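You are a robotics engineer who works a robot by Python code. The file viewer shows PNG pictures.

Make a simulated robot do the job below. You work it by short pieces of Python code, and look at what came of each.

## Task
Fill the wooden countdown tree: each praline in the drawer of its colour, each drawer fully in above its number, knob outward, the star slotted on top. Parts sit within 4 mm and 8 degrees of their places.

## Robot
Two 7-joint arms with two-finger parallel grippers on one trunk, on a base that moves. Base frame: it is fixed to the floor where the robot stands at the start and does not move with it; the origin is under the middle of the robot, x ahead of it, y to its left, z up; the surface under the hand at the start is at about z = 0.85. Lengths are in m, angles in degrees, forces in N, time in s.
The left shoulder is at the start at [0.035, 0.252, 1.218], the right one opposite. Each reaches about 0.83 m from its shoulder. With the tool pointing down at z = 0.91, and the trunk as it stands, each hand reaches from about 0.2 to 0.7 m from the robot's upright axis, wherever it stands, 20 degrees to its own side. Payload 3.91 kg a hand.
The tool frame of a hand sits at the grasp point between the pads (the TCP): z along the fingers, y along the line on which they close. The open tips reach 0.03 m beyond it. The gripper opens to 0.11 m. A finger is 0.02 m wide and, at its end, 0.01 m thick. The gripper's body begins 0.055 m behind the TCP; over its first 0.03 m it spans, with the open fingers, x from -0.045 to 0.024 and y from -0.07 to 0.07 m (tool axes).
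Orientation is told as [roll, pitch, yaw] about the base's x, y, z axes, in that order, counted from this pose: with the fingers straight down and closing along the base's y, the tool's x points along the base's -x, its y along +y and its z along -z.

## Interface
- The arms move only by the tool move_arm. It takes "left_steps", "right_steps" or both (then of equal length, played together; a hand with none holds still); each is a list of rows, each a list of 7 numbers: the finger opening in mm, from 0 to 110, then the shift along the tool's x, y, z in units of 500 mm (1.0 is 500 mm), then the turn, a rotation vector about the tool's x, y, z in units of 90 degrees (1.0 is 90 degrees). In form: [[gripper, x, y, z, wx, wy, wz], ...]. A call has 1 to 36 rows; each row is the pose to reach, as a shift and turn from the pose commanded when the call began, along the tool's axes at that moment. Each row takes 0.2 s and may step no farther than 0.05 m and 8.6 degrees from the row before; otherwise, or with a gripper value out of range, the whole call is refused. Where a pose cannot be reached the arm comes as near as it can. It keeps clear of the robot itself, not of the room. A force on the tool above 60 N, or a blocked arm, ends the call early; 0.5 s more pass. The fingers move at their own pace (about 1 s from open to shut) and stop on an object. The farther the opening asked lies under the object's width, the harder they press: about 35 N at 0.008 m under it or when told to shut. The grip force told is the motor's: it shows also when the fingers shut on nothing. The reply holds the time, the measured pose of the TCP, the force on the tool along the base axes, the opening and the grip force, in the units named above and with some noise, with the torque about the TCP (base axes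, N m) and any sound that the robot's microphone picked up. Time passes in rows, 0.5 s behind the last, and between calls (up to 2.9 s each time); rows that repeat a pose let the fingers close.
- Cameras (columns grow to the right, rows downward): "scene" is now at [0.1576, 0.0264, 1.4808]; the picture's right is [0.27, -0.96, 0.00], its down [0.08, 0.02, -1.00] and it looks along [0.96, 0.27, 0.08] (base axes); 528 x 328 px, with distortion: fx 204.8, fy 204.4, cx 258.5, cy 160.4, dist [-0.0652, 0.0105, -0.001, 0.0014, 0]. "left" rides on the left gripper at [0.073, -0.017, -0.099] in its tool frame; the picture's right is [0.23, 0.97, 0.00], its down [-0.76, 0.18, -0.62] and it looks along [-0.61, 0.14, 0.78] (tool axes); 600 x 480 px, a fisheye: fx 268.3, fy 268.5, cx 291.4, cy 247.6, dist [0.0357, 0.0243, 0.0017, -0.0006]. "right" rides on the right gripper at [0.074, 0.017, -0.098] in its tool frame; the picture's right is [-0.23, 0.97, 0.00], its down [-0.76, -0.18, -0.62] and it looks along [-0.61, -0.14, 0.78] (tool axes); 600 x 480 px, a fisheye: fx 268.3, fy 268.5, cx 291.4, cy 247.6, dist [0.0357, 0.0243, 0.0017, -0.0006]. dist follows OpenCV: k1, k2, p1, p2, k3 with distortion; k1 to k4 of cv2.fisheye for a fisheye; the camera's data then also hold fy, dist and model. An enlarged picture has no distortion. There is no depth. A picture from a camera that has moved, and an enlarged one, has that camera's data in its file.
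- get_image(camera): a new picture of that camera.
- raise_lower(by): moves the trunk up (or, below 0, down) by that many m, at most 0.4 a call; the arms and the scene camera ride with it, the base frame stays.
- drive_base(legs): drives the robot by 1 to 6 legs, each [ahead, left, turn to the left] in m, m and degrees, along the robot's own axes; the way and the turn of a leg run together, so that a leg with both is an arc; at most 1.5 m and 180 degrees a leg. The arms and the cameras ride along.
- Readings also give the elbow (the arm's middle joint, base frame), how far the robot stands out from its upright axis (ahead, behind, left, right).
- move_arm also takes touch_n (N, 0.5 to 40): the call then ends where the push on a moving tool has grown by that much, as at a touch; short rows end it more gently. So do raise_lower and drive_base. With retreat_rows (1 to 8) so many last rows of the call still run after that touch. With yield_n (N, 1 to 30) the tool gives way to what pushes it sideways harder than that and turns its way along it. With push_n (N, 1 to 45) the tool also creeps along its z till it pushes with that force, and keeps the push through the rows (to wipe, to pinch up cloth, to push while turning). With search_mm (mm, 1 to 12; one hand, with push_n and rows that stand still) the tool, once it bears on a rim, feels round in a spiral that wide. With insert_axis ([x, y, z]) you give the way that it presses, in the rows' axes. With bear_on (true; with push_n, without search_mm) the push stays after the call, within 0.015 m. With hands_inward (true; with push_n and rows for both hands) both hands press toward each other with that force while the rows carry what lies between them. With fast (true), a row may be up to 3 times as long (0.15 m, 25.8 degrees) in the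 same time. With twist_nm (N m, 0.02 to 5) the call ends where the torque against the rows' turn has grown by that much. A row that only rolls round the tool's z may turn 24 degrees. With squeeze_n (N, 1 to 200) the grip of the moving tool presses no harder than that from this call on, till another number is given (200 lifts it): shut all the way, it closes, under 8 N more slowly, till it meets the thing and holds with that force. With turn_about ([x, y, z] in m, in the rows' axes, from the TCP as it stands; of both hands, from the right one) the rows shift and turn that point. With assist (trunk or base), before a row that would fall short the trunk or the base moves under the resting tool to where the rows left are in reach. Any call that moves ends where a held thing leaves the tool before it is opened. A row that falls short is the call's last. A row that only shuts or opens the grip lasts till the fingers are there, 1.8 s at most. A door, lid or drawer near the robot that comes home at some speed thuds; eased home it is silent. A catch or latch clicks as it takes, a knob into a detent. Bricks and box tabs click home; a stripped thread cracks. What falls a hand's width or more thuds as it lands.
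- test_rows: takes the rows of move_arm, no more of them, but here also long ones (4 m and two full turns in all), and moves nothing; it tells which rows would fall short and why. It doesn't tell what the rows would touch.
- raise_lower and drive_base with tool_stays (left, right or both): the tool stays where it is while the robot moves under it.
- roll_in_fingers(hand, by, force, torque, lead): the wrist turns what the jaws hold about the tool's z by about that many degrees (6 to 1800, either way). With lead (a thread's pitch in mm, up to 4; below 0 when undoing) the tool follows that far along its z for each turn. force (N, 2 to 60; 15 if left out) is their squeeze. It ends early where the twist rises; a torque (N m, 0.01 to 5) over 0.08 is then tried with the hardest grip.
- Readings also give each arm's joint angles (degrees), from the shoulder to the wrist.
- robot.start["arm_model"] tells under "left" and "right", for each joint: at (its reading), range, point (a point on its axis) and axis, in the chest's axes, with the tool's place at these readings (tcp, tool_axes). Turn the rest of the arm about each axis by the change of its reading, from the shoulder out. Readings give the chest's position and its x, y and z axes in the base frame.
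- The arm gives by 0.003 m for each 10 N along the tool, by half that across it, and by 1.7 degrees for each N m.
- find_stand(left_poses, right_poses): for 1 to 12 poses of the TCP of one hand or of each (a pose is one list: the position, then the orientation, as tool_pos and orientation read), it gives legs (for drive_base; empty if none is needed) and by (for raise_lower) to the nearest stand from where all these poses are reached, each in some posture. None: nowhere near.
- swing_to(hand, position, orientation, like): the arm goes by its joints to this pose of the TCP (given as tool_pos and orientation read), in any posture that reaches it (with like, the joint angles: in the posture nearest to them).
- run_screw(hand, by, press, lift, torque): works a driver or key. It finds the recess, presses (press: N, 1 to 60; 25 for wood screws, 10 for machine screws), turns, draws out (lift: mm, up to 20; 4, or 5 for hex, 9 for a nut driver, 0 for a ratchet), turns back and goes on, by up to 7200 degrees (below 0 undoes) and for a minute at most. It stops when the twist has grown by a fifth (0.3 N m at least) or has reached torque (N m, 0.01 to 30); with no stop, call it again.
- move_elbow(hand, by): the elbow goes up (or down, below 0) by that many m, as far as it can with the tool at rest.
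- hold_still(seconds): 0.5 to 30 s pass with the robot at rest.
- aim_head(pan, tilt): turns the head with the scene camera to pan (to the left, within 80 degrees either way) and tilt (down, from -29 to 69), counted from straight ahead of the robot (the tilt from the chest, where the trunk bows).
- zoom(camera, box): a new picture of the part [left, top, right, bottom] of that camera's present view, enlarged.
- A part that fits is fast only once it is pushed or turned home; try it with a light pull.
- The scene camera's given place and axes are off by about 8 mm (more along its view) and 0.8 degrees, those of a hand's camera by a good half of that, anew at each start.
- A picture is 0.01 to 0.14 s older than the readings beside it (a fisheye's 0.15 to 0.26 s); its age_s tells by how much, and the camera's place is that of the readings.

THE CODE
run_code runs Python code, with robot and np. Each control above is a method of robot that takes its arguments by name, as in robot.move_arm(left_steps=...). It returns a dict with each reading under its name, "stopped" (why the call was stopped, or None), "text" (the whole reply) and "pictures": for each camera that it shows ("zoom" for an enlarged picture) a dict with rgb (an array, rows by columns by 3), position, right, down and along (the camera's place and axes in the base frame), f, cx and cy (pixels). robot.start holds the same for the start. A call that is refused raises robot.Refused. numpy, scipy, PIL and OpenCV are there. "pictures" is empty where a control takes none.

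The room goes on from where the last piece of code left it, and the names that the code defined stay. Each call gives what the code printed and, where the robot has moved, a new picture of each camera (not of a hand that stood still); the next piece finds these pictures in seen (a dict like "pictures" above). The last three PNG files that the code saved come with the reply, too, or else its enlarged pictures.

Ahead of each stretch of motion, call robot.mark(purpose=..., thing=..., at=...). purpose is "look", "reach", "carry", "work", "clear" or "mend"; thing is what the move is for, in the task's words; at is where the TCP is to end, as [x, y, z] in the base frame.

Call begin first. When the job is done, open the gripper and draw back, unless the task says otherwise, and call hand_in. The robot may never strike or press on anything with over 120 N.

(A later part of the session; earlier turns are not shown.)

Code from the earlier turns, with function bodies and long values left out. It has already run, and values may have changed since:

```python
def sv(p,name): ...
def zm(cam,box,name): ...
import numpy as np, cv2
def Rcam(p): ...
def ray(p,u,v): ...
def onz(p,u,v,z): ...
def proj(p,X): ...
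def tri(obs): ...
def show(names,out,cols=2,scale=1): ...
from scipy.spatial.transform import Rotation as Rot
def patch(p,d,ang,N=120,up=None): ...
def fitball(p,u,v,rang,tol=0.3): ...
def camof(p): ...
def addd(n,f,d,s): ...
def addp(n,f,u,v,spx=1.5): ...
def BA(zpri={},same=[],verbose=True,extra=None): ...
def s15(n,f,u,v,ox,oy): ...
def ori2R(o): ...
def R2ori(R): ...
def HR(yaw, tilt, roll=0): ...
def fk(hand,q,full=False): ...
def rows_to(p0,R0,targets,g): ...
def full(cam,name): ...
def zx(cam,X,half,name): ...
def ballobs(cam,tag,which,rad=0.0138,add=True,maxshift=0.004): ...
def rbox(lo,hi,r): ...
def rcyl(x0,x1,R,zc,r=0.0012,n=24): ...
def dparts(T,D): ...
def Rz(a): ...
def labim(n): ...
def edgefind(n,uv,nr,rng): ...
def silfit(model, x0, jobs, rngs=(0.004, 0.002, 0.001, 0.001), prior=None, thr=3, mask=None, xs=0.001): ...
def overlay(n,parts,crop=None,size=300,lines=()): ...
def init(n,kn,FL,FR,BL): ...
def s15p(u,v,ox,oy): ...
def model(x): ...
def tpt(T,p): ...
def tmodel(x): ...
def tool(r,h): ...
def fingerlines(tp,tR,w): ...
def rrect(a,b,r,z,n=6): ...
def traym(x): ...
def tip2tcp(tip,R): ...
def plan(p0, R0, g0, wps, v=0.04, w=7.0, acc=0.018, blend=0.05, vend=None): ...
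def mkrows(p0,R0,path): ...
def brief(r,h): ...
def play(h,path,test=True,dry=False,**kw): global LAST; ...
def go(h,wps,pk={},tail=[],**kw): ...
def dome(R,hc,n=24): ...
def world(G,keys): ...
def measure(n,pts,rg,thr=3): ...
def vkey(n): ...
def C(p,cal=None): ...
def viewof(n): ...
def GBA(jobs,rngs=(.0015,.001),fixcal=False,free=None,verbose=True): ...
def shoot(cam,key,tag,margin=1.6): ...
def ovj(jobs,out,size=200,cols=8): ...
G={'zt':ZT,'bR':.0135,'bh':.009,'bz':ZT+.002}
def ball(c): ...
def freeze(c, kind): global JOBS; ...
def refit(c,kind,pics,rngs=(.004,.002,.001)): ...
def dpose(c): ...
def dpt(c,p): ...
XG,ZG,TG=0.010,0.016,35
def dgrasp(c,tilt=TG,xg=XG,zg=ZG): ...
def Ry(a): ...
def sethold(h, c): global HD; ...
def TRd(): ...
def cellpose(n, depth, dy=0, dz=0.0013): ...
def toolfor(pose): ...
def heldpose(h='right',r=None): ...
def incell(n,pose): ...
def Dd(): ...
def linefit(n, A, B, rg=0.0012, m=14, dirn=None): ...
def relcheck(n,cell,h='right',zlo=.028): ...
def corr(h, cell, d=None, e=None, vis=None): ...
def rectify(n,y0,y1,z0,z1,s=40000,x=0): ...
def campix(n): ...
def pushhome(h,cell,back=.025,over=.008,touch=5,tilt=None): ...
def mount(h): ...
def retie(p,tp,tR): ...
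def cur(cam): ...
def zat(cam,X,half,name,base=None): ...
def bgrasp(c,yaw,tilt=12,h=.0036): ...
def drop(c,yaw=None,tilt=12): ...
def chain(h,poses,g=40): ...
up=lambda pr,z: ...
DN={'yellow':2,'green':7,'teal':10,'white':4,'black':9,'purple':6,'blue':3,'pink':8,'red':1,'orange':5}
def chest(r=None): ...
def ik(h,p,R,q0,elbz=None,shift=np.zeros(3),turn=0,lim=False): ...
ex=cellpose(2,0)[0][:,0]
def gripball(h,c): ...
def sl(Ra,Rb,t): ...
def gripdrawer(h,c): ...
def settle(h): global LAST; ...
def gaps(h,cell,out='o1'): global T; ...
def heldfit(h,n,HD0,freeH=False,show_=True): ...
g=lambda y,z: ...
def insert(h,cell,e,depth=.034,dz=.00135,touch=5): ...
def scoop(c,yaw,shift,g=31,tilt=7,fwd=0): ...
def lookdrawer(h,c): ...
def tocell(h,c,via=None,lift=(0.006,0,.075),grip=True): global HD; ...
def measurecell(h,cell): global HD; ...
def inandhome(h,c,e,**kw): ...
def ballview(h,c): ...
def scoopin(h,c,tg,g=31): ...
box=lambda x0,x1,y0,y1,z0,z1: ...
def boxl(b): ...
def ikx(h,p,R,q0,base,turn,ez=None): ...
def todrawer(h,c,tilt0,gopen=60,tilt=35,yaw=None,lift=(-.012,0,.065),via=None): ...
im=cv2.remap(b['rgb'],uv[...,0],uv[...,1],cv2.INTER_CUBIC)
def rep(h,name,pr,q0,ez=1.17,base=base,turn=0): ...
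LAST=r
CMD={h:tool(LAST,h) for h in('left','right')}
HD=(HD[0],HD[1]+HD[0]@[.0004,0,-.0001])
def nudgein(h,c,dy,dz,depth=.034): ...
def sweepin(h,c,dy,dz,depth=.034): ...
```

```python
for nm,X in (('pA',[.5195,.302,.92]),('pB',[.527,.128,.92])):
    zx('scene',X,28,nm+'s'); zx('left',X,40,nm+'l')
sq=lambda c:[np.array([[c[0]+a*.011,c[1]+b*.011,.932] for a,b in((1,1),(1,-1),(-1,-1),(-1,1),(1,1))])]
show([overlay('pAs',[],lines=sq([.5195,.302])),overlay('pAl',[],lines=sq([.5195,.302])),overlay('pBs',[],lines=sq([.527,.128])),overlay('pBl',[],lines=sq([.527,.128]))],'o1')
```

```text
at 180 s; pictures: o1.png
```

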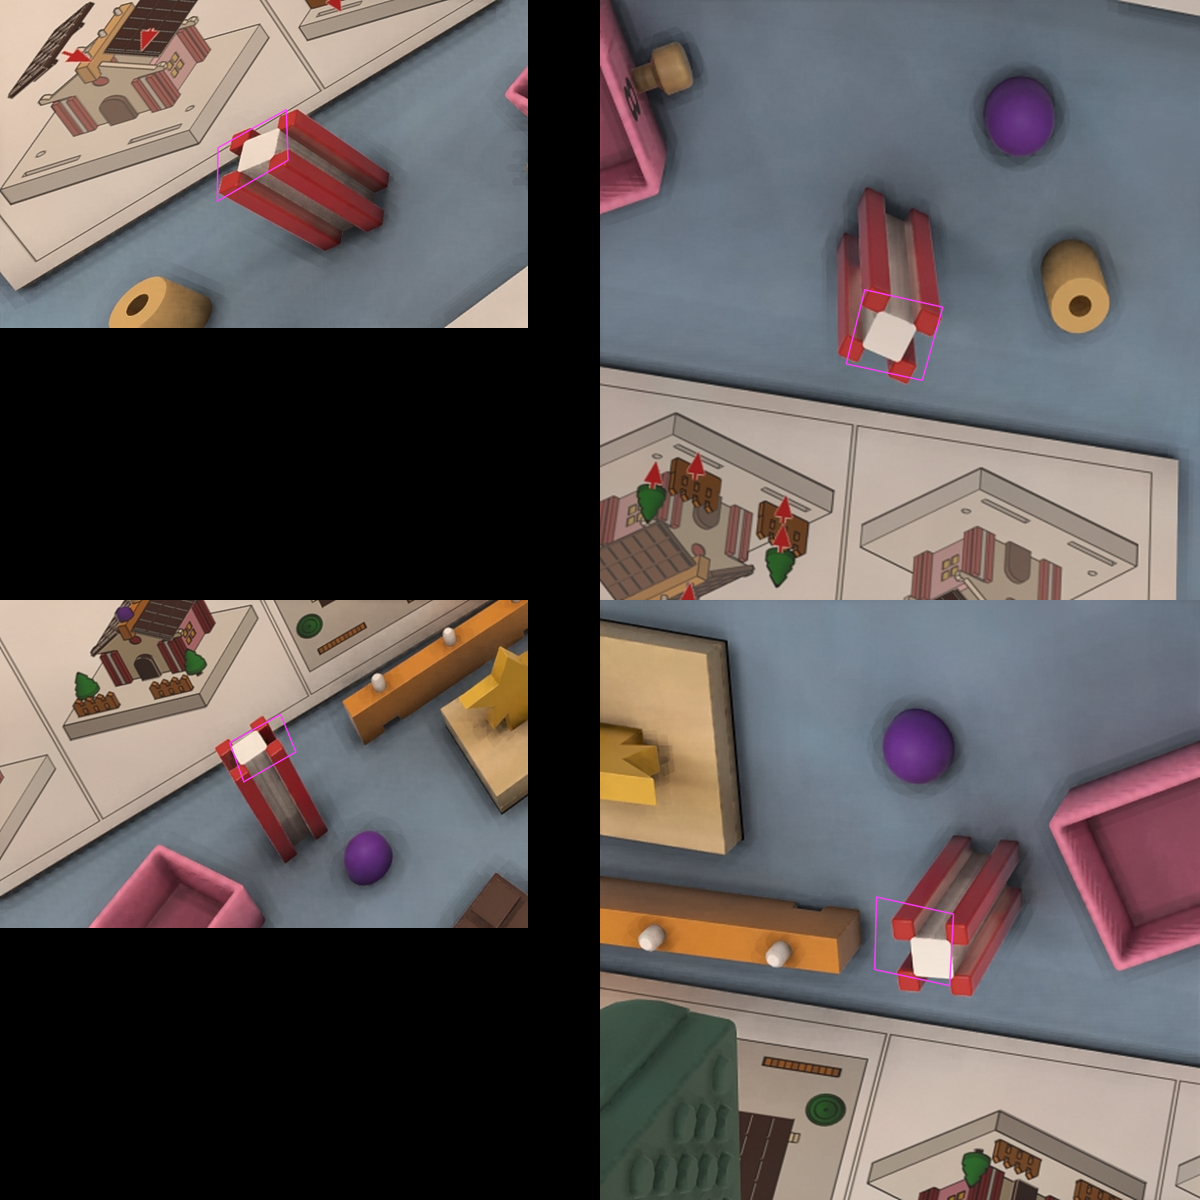

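```python
print(tri([(C('pAs'),261,150),(C('pAl'),290,336)]),tri([(C('pBs'),248,147),(C('pBl'),332,358)]))
p0,R0=CMD['right']; tg,Rg=bgrasp('pink',0,14,h=.004)
wps=[(p0-ex*.07,R0,25,.035),(tg+[-.012,0,.065],Rg,35,.04),(tg,Rg,35)]
dr=drop('pink',tilt=14); gr=dgrasp('pink',27,.011,.022)
via=[(np.array([.47,-.06,1.0]),HR(-20,14),22,.06),(np.array([.478,.17,1.0]),HR(-55,14),22,.04)]
print(chain('right',[w[:2] for w in wps]+[up(wps[-1][:2],.06)]+[w[:2] for w in via]+[dr,gr,up(gr,.11),(np.array([.47,0,1.05]),HR(-25,27)),(np.array([.5,-.15,1.11]),HR(3,27))]))
robot.mark(purpose="reach", thing="pink praline", at=list(tg))
r=go('right',wps,pk=dict(v=.04,acc=.014,vend=.002))
ballview('right','pink')
```

```text
(array([0.5221, 0.3016, 0.9272]), [0.3, 0.3]) (array([0.5314, 0.1332, 0.9308]), [0.2, 0.2])
every row is in reach
right t 182.7 pos [0.5473, -0.2422, 0.8881] ori [0.2, -14.2, 0.0] F [0.7, -1.0, 0.4] T [0.01, 0.03, -0.01] w 0.0346 gf 0.0 
  q [96.5, 63.8, -100.5, 96.5, -106.6, 59.1, -141.8] elb [0.2491, -0.3789, 1.1783] out [0.537, 0.28, 0.436, 0.607] stopped None
   ["right joints allow a turn about the tool's z of: [320.0, -30.0]"]
   err mm [ 0.6 -1.6  1.2] deg [ 0.19 -0.2   0.05]
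tip over floor [ 1.1763 -1.4815  5.2153]
at 183 s; pictures: scene, right, o1.png
```

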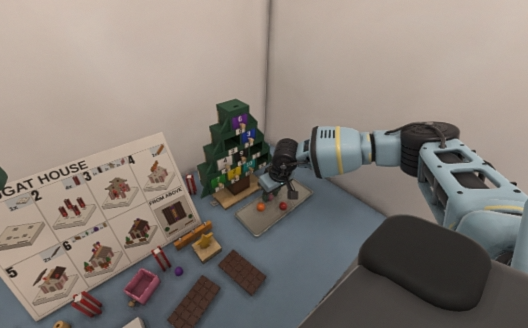

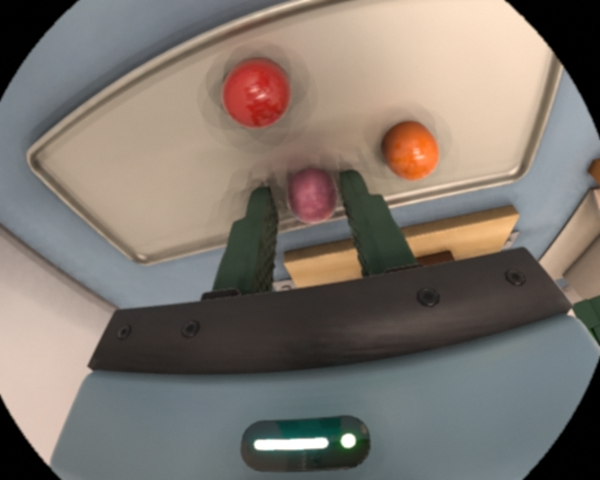

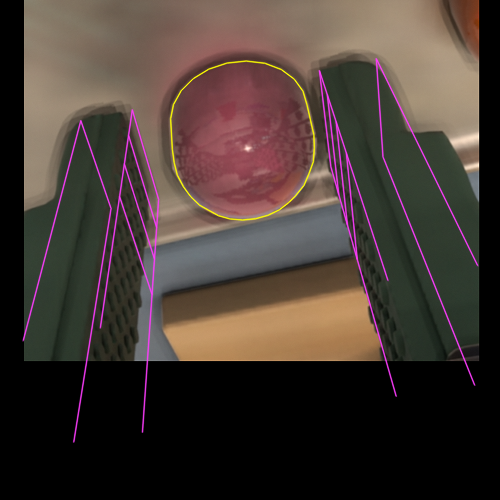

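```python
p0,R0=CMD['right']; p1=p0+[-.0005,.0012,-.0015]
r=play('right',[(p1,R0,35),(p1,R0,22)],squeeze_n=10)
assert .0245<r['right_grip_width']<.028 and r['right_grasp_force']>3
freeze('pink','b')
_dg=dgrasp
def dgrasp(c,tilt=35,xg=XG,zg=ZG):
    if tilt<29: xg,zg=.011,.022
    return _dg(c,tilt,xg,zg)
via=[(np.array([.47,-.06,.995]),HR(-22,14),22,.06),(np.array([.485,.185,.995]),HR(-55,14),22,.04)]
todrawer('right','pink',14,gopen=60,tilt=27,lift=(-.025,.01,.075),via=via)
```

```text
right t 184.0 pos [0.5471, -0.2404, 0.8876] ori [0.2, -14.2, 0.0] F [-0.6, -0.5, 0.4] T [-0.01, -0.01, 0.01] w 0.0261 gf 9.6 
  q [96.4, 63.8, -100.5, 96.7, -106.8, 59.0, -141.5] elb [0.2434, -0.3814, 1.178] out [0.536, 0.28, 0.436, 0.607] stopped None
   ["right joints allow a turn about the tool's z of: [320.0, -30.0]"]
   err mm [ 0.9 -1.   2.2] deg [ 0.19 -0.2   0.05]
right t 188.0 pos [0.5046, 0.1977, 0.9193] ori [0.3, -14.1, -58.3] F [0.9, 0.5, 0.1] T [0.01, -0.03, 0.01] w 0.0261 gf 9.5 
  q [96.6, -1.3, -97.0, 78.5, -108.2, 92.1, -40.2] elb [0.4027, -0.0586, 1.1539] out [0.516, 0.28, 0.436, 0.308] stopped None
   ["right joints allow a turn about the tool's z of: [230.0, -130.0]"]
   err mm [ 2.6 -1.9  0.2] deg [ 0.07 -0.3   0.07]
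tip in drawer frame [32.3412  1.369  40.1533]
right t 190.0 pos [0.4889, 0.2209, 0.9004] ori [0.2, -26.9, -58.3] F [0.4, -0.6, -0.3] T [-0.03, 0.0, -0.02] w 0.06 gf 0.0 
  q [96.0, -11.5, -103.9, 71.8, -112.6, 97.6, -35.4] elb [0.3886, 0.0032, 1.1462] out [0.494, 0.28, 0.436, 0.317] stopped None
   ["right joints allow a turn about the tool's z of: [220.0, -140.0]"]
   err mm [-0.1  0.3  1.6] deg [ 0.18 -0.1   0.09]
at 190 s; pictures: scene, right, o1.png
```

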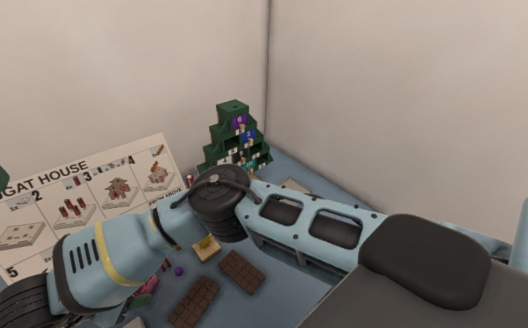

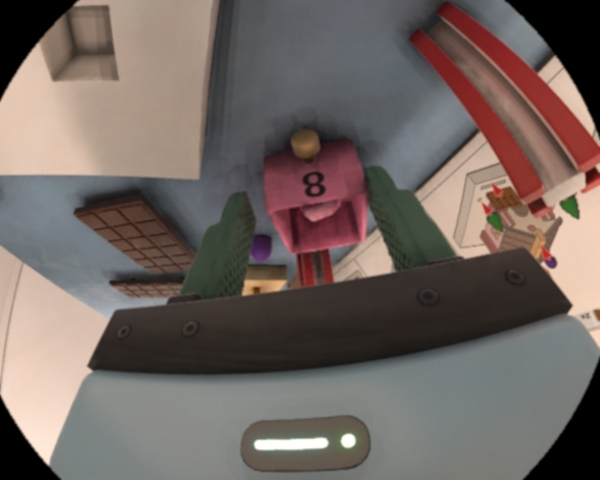

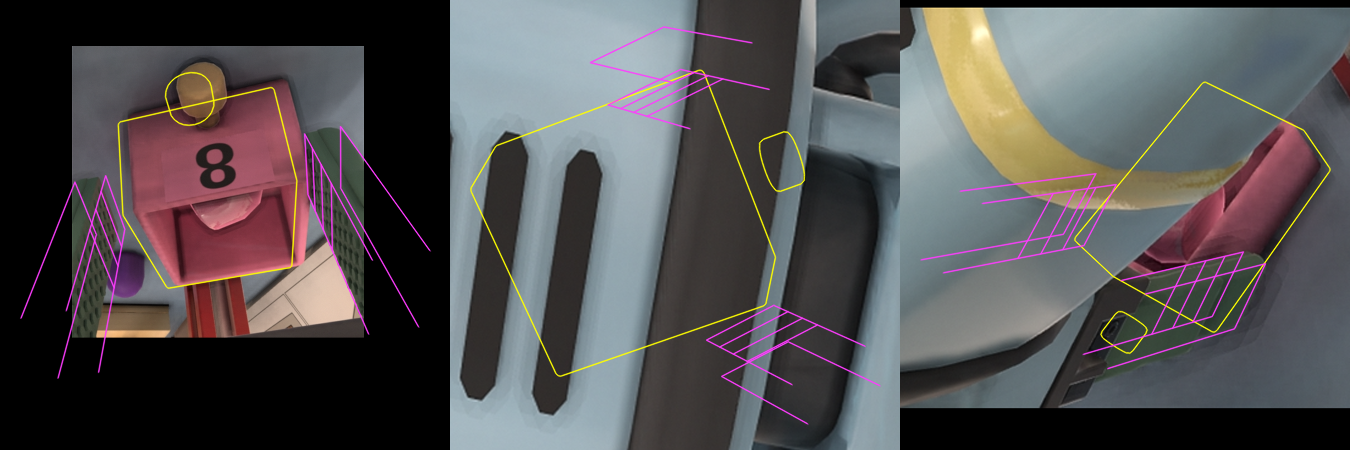

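```python
settle('right')
n=shoot('right','d:pink','r24',1.3); tp,tR=tool(LAST,'right')
W=world(G,['d:pink','k:pink']); zx('right',dpt('pink',[.028,0,.022]),40,'a1')
show([overlay(n,list(W.values()),1.2,600,lines=fingerlines(tp,tR,.06)),'a1'],'o1')
```

```text
settled right [0.4888, 0.2209, 0.9003] [0.2, -26.9, -58.3] [0.1, -0.2, 0.5] err [-0.2  0.3  1.5]
at 191 s; pictures: scene, o1.png
```

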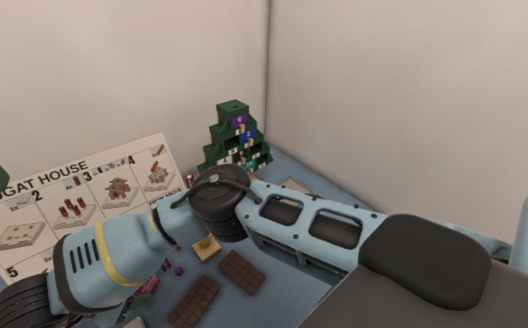

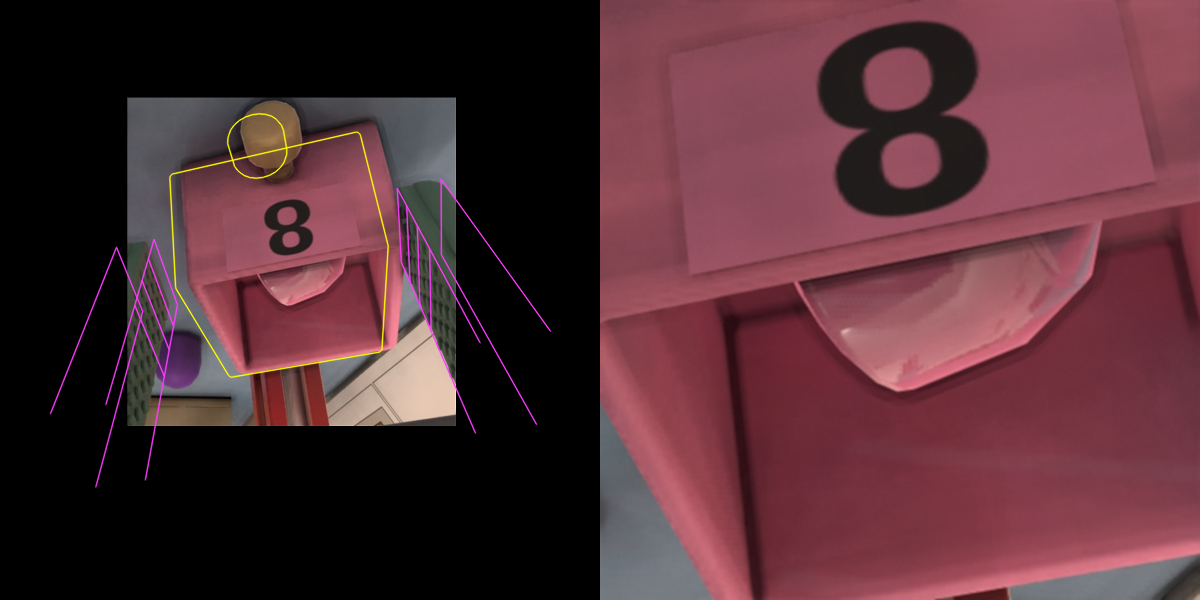

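```python
Rd,td=dpose('pink')
def m(x): 
    b,k=dparts((Rz(x[3]*1000)@Rd,td+Rd@x[:3]),Dd()); return {'b':b,'k':k}
x,e_=silfit(m,np.zeros(4),[(n,'b'),(n,'k')],rngs=(.004,.002,.001),prior=lambda x:np.array([x[0]/.002,x[2]/.002])*.35); print('seen offset',x*1000,e_)
p0,R0=CMD['right']; p1=p0+Rd@[0,x[1],0]
robot.mark(purpose="reach", thing="pink drawer", at=list(p1))
r=play('right',[(p1,R0,60),(p1+[0,0,.0001],R0,60),(p1+[0,0,.0001],R0,42)],squeeze_n=20)
assert .048<r['right_grip_width']<.0512 and r['right_grasp_force']>10
freeze('pink','d'); PINK0=[G[a+'pink'] for a in('dx','dy','da')]
sethold('right','pink'); HD=(HD[0],HD[1]+HD[0]@[x[0],0,x[2]])
Rh,th=heldpose(); zx('right',Rh@[.01,0,.022]+th,80,'hf'); HD,M=heldfit('right','hf',HD,False)
show([overlay('hf',list(M.values()),1.1,500)],'o1')
```

```text
seen offset [-3.4272  3.6789  1.1902  0.3709] 0.11659396806041927
right t 192.4 pos [0.4917, 0.2224, 0.9] ori [0.2, -27.2, -58.4] F [-0.4, 0.5, -0.1] T [0.01, 0.0, 0.01] w 0.0496 gf 20.7 
  q [96.0, -12.1, -104.0, 70.6, -112.7, 97.4, -36.0] elb [0.3901, 0.0039, 1.149] out [0.497, 0.28, 0.437, 0.317] stopped None
   ["right joints allow a turn about the tool's z of: [220.0, -130.0]"]
   err mm [-0.5 -0.1  1.1] deg [-0.08 -0.26 -0.01]
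drawer in tool [ 0.0204 -0.0034  0.0457] off-square deg [0.0109 0.1779]
held fit: shift mm [ 0.35 -0.91  0.17] turn deg [-0.1   0.08  0.22] dH -0.0 med 0.08
at 192 s; pictures: scene, right, o1.png
```

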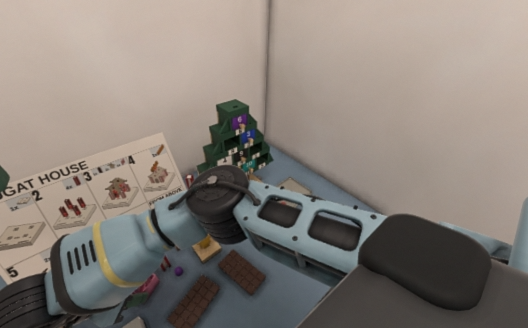

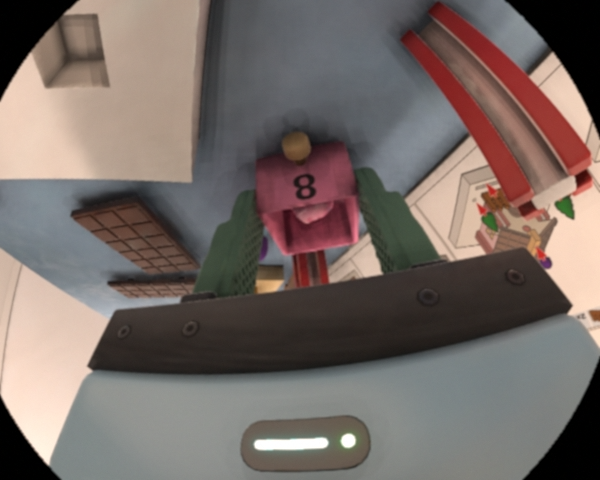

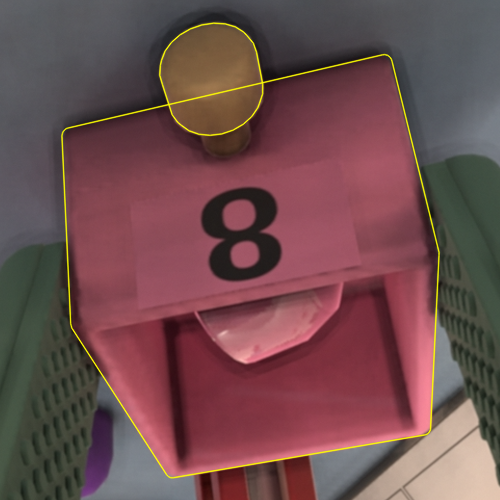

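```python
p0,R0=CMD['right']; tl=27
via=[(p0+[-.008,.004,.125],R0,42,.025),(np.array([.455,.02,1.07]),HR(-22,tl),42,.06)]
e=tocell('right','pink',via=via,lift=None,grip=False)
```

```text
right t 196.5 pos [0.5639, -0.1527, 1.1136] ori [-0.1, -27.4, 2.4] F [-0.2, 0.5, -0.1] T [0.0, 0.02, -0.01] w 0.0496 gf 19.5 
  q [124.7, 61.1, -101.4, 111.7, -101.1, 72.8, -129.6] elb [0.2531, -0.3739, 1.2738] out [0.546, 0.28, 0.437, 0.601] stopped None
   ["right joints allow a turn about the tool's z of: [300.0, -40.0]"]
   err mm [ 1.2 -0.4  0.2] deg [-0.18 -0.13 -0.32]
settled right [0.5635, -0.1525, 1.1135] [-0.1, -27.4, 2.4] [0.0, 0.1, -0.9] err [ 0.8 -0.2  0.1]
held fit: shift mm [-0.08 -0.01 -0.05] turn deg [-0.11  0.08 -0.06] dH 0.0 med 0.06
drawer {'L': 0.2, 'R': -0.13, 'top': 0.03} labels {'ry': 0.37, 'rz': 0.23}
model (array([-3.2 , -0.82,  0.06]), array([-0.29, -0.04, -0.39]))
at 197 s; pictures: scene, right, o1.png
```

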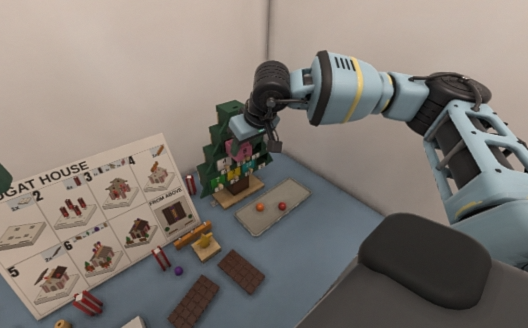

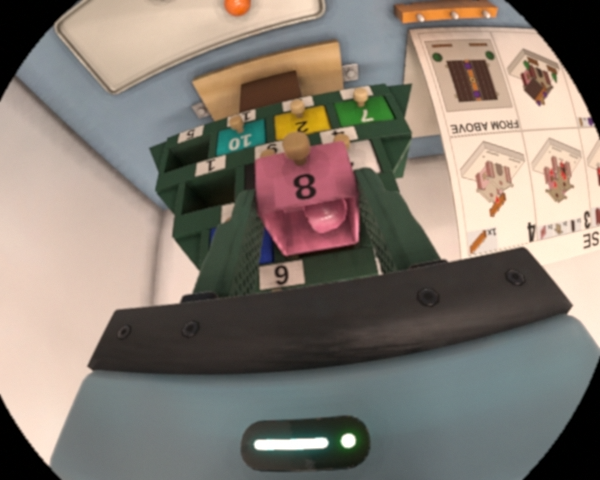

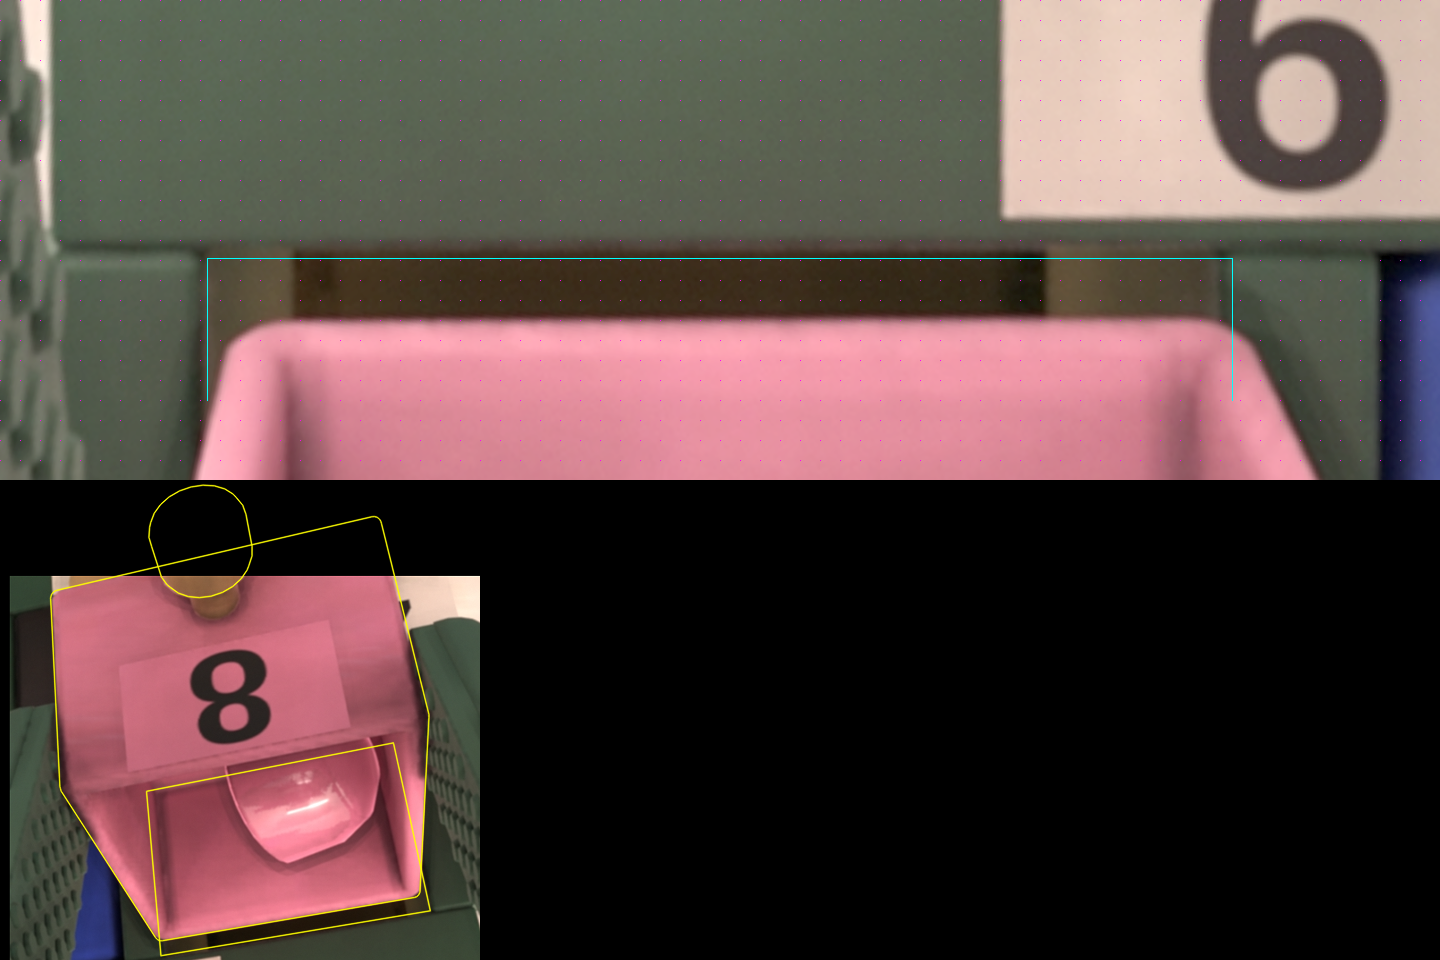

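```python
import inspect
h='right'
robot.mark(purpose="work", thing="pink drawer", at=list(toolfor(cellpose(8,G['DL']))[0]-ex*.018))
r=insert('right',8,e,depth=.030)
print(r['stopped'], incell(8,heldpose('right')))
```

```text
seen dy,dz,yaw [-0.37 -0.23  0.  ]
total offset at rear [ 0.88 -1.12 -0.04] [-0.18 -0.13 -0.32]
right t 199.4 pos [0.5949, -0.151, 1.1171] ori [0.2, -27.4, 2.7] F [-1.1, -0.5, -1.9] T [-0.07, 0.09, 0.01] w 0.0496 gf 19.9 
  q [123.1, 56.9, -100.5, 104.1, -99.6, 71.6, -133.7] elb [0.2727, -0.36, 1.2723] out [0.578, 0.28, 0.437, 0.587] stopped None
   ["right joints allow a turn about the tool's z of: [310.0, -40.0]"]
   err mm [-1.  -1.   2.1] deg [-0.2  -0.17 -0.27]
(array([28.24, -0.25,  3.66]), array([-0.02, -0.04,  0.05]))
None (array([28.24, -0.25,  3.66]), array([-0.02, -0.04,  0.05]))
at 199 s; pictures: scene, right
```

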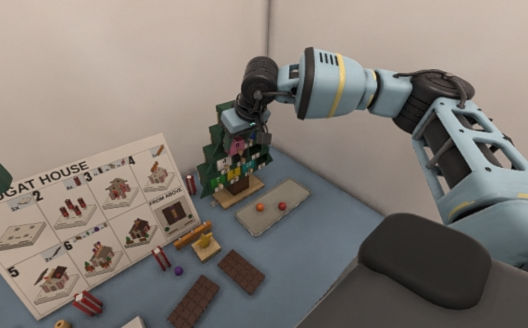

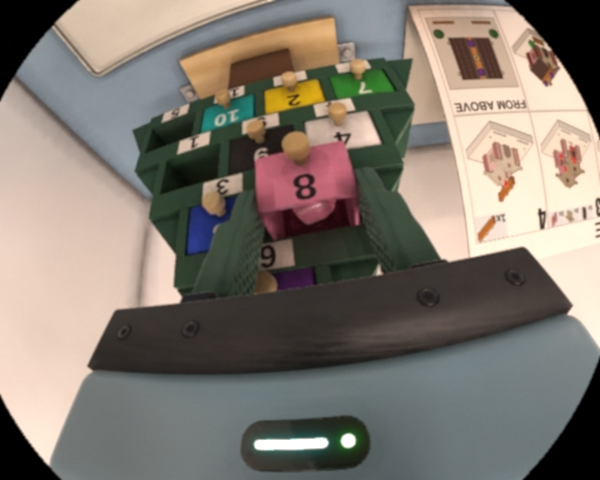

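```python
Rt=cellpose(8,0)[0]; p0,R0=CMD['right']
R1=Rot.from_rotvec(-Rt[:,1]*np.radians(10)).as_matrix()@R0
print(R2ori(R1))
assert abs(R2ori(R1)[1]+37.4)<1
r=pushhome('right',8,back=.031,tilt=10)
print(r['stopped'])
```

```text
[  0.443  -37.2409   2.8603]
right t 201.8 pos [0.5598, -0.1529, 1.1085] ori [0.2, -37.4, 2.9] F [0.1, -0.6, 0.2] T [0.04, -0.01, 0.02] w 0.0353 gf 0.1 
  q [125.8, 65.4, -103.8, 119.4, -112.4, 66.1, -123.1] elb [0.2357, -0.3856, 1.2577] out [0.547, 0.28, 0.436, 0.614] stopped None
   ["right joints allow a turn about the tool's z of: [300.0, -50.0]"]
   err mm [-1.3 -1.1  0.8] deg [-0.19 -0.17 -0.11]
right t 204.4 pos [0.5996, -0.1501, 1.1084] ori [0.1, -37.5, 2.8] F [-0.3, -0.1, 0.4] T [-0.07, 0.03, 0.0] w 0.0253 gf 0.1 
  q [123.7, 60.3, -102.8, 110.7, -111.1, 64.0, -126.4] elb [0.2608, -0.3703, 1.2658] out [0.586, 0.28, 0.436, 0.599] stopped stopped in row 10 (right hand): the force on the tool changed by as much as was asked; the commanded pose now lies on the row's line, as far along as the tool got
   ["right joints allow a turn about the tool's z of: [300.0, -50.0]", "stopped in row 10 (right hand): the force on the tool changed by as much as was asked; the commanded pose now lies on the row's line, as far along as the tool got"]
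   err mm [-7.6 -0.6  0.7] deg [-0.26 -0.27 -0.27]
finger corner past the face by mm 1.7448530564605549
stopped in row 10 (right hand): the force on the tool changed by as much as was asked; the commanded pose now lies on the row's line, as far along as the tool got
at 204 s; pictures: scene, right
```

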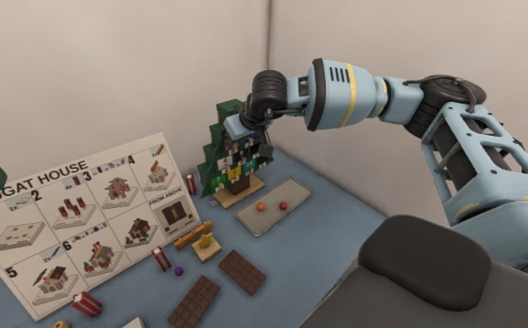

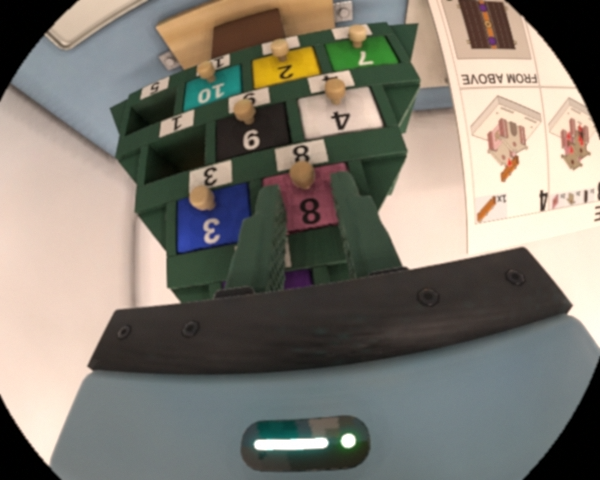

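```python
from PIL import Image
im=robot.get_image('left'); 
print(type(im), list(im.keys())[:20])
Image.fromarray(im['pictures']['left']['rgb']).resize((1200,960),Image.LANCZOS).save('v1.png')
show(['s1red','l2red','s2_red','l2_red','pBs','pBl'],'v2',cols=3)
show(['s0','s1','sa','la'],'v3',cols=2,scale=1.4)
```

```text
Traceback (most recent call last):
  File "code106", line 2, in <module>
    im=robot.get_image('left');
TypeError: Robot.__getattr__.<locals>.call() takes 0 positional arguments but 1 was given
at 204 s; pictures: none, as the robot has not moved
```

```python
from PIL import Image
im=robot.get_image(camera='left')
Image.fromarray(im['pictures']['left']['rgb']).resize((1200,960),Image.LANCZOS).save('v1.png')
show(['s1red','l2red','s2_red','l2_red','pBs','pBl'],'v2',cols=3)
show(['s0','s1','sa','la'],'v3',cols=2,scale=1.4)
```

```text
at 204 s; pictures: v1.png, v2.png, v3.png
```

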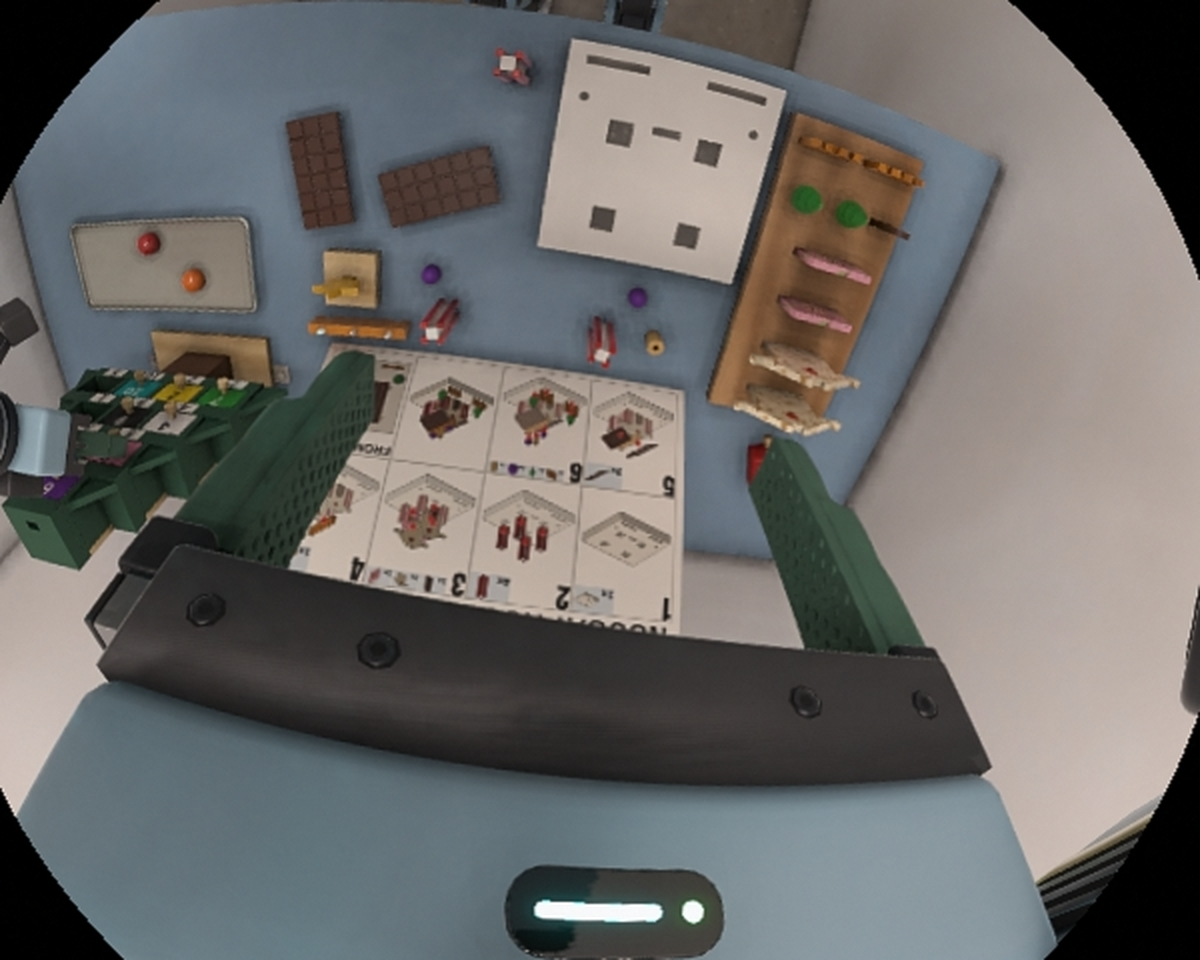

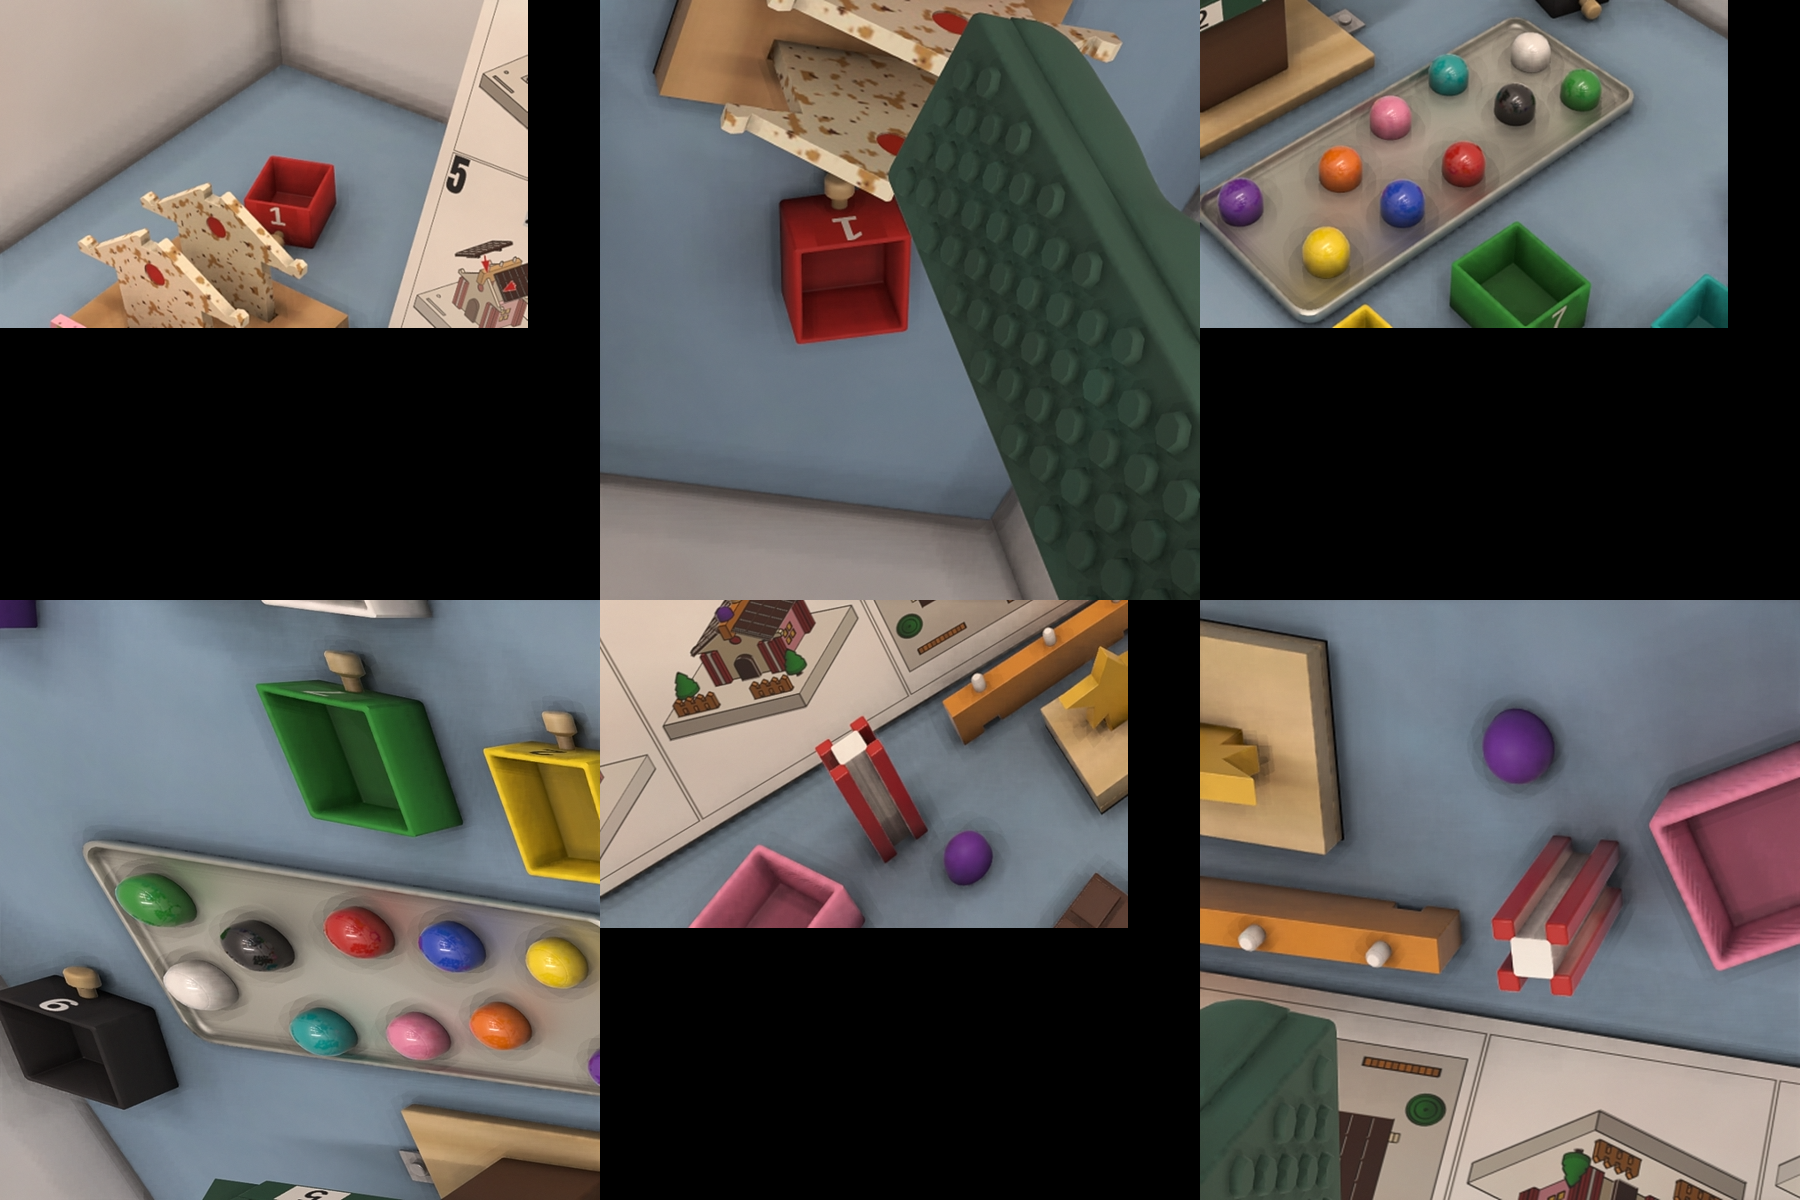

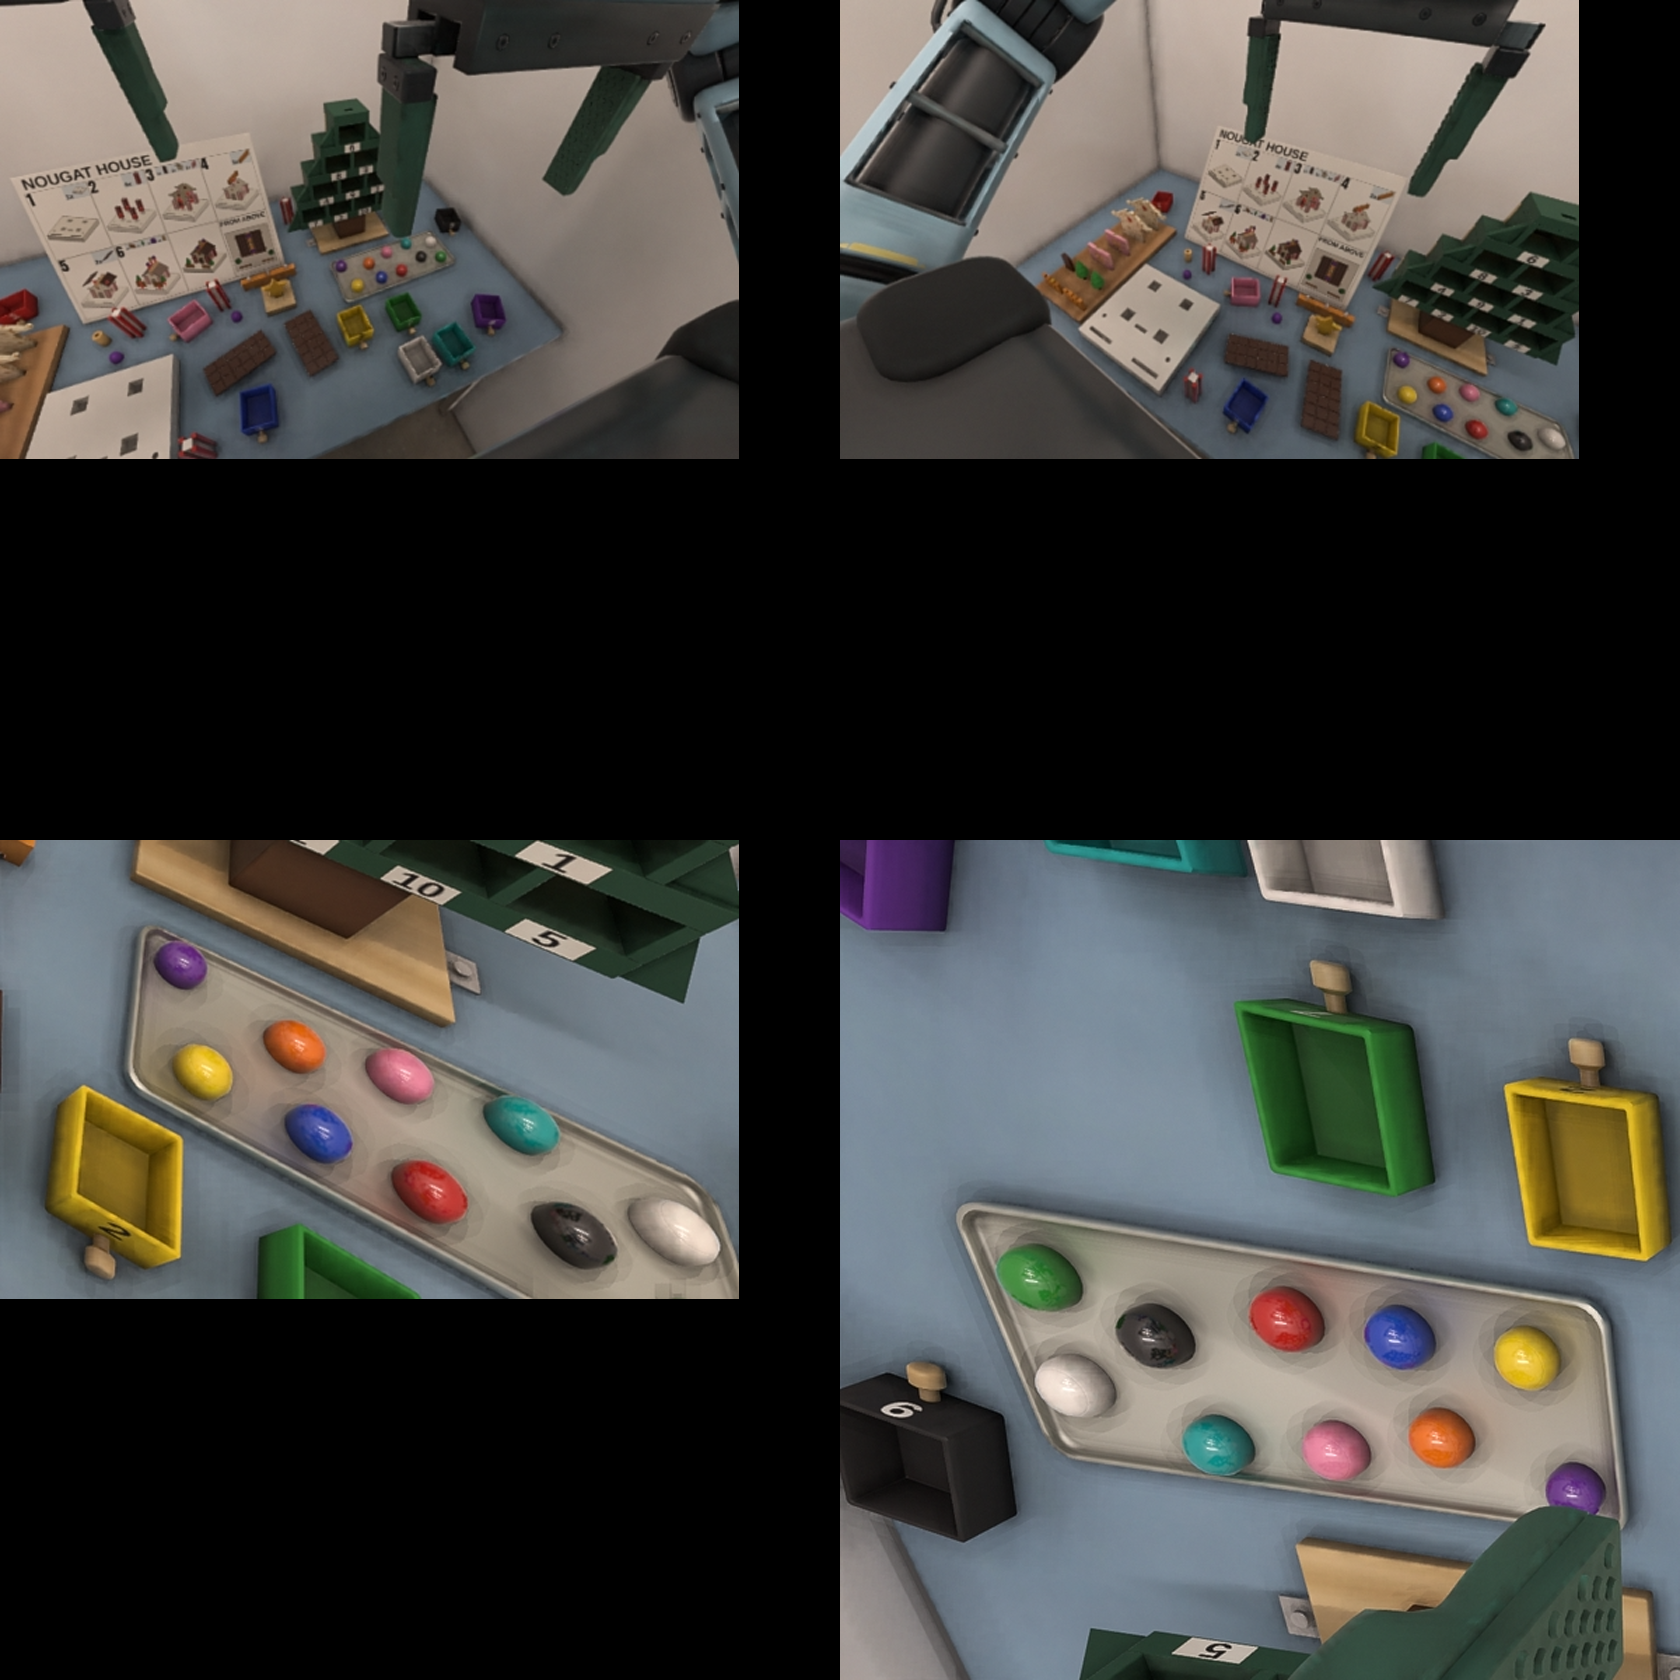

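```python
am=robot.start['arm_model']['left']
print(am.keys() if isinstance(am,dict) else type(am))
J=am['joints'] if 'joints' in am else None
for j in J: print(j)
print(am['tcp'],am['tool_axes'])
print({k:round(float(v),4) for k,v in G.items() if k[:2] in('dx','dy','da') and not k[-1].isdigit()})
import dis
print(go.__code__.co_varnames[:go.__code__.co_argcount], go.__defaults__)
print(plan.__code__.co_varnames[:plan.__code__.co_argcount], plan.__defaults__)
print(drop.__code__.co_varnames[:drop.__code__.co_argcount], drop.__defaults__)
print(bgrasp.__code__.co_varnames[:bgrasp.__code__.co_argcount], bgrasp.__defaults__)
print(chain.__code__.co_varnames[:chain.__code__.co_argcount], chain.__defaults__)
print(XG,ZG,TG)
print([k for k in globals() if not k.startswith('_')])
```

```text
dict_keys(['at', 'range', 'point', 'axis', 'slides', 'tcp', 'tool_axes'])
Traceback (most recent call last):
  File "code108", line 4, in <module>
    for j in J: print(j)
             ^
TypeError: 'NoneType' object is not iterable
at 204 s; pictures: none, as the robot has not moved
```

```python
for k,v in am.items(): print(k,np.round(v,3).tolist())
print({k:round(float(v),4) for k,v in G.items() if k[:2] in('dx','dy','da') and not k[-1].isdigit()})
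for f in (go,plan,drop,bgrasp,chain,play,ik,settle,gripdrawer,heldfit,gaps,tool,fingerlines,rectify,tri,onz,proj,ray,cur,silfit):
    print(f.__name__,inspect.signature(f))
print(XG,ZG,TG)
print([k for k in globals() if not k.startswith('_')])
```

```text
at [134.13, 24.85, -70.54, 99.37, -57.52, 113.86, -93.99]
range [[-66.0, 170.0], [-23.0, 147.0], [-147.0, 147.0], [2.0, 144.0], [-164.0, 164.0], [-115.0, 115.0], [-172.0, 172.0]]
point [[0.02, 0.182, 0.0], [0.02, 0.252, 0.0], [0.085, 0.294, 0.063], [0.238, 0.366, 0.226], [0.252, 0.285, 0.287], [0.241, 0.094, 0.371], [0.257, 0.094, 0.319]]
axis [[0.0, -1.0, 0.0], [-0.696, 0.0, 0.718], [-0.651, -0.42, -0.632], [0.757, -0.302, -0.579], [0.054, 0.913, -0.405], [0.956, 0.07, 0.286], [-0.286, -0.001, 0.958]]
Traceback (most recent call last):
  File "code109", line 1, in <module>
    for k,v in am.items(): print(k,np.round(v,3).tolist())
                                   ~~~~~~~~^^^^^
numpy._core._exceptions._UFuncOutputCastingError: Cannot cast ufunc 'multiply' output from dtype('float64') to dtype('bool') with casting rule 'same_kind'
at 204 s; pictures: none, as the robot has not moved
```

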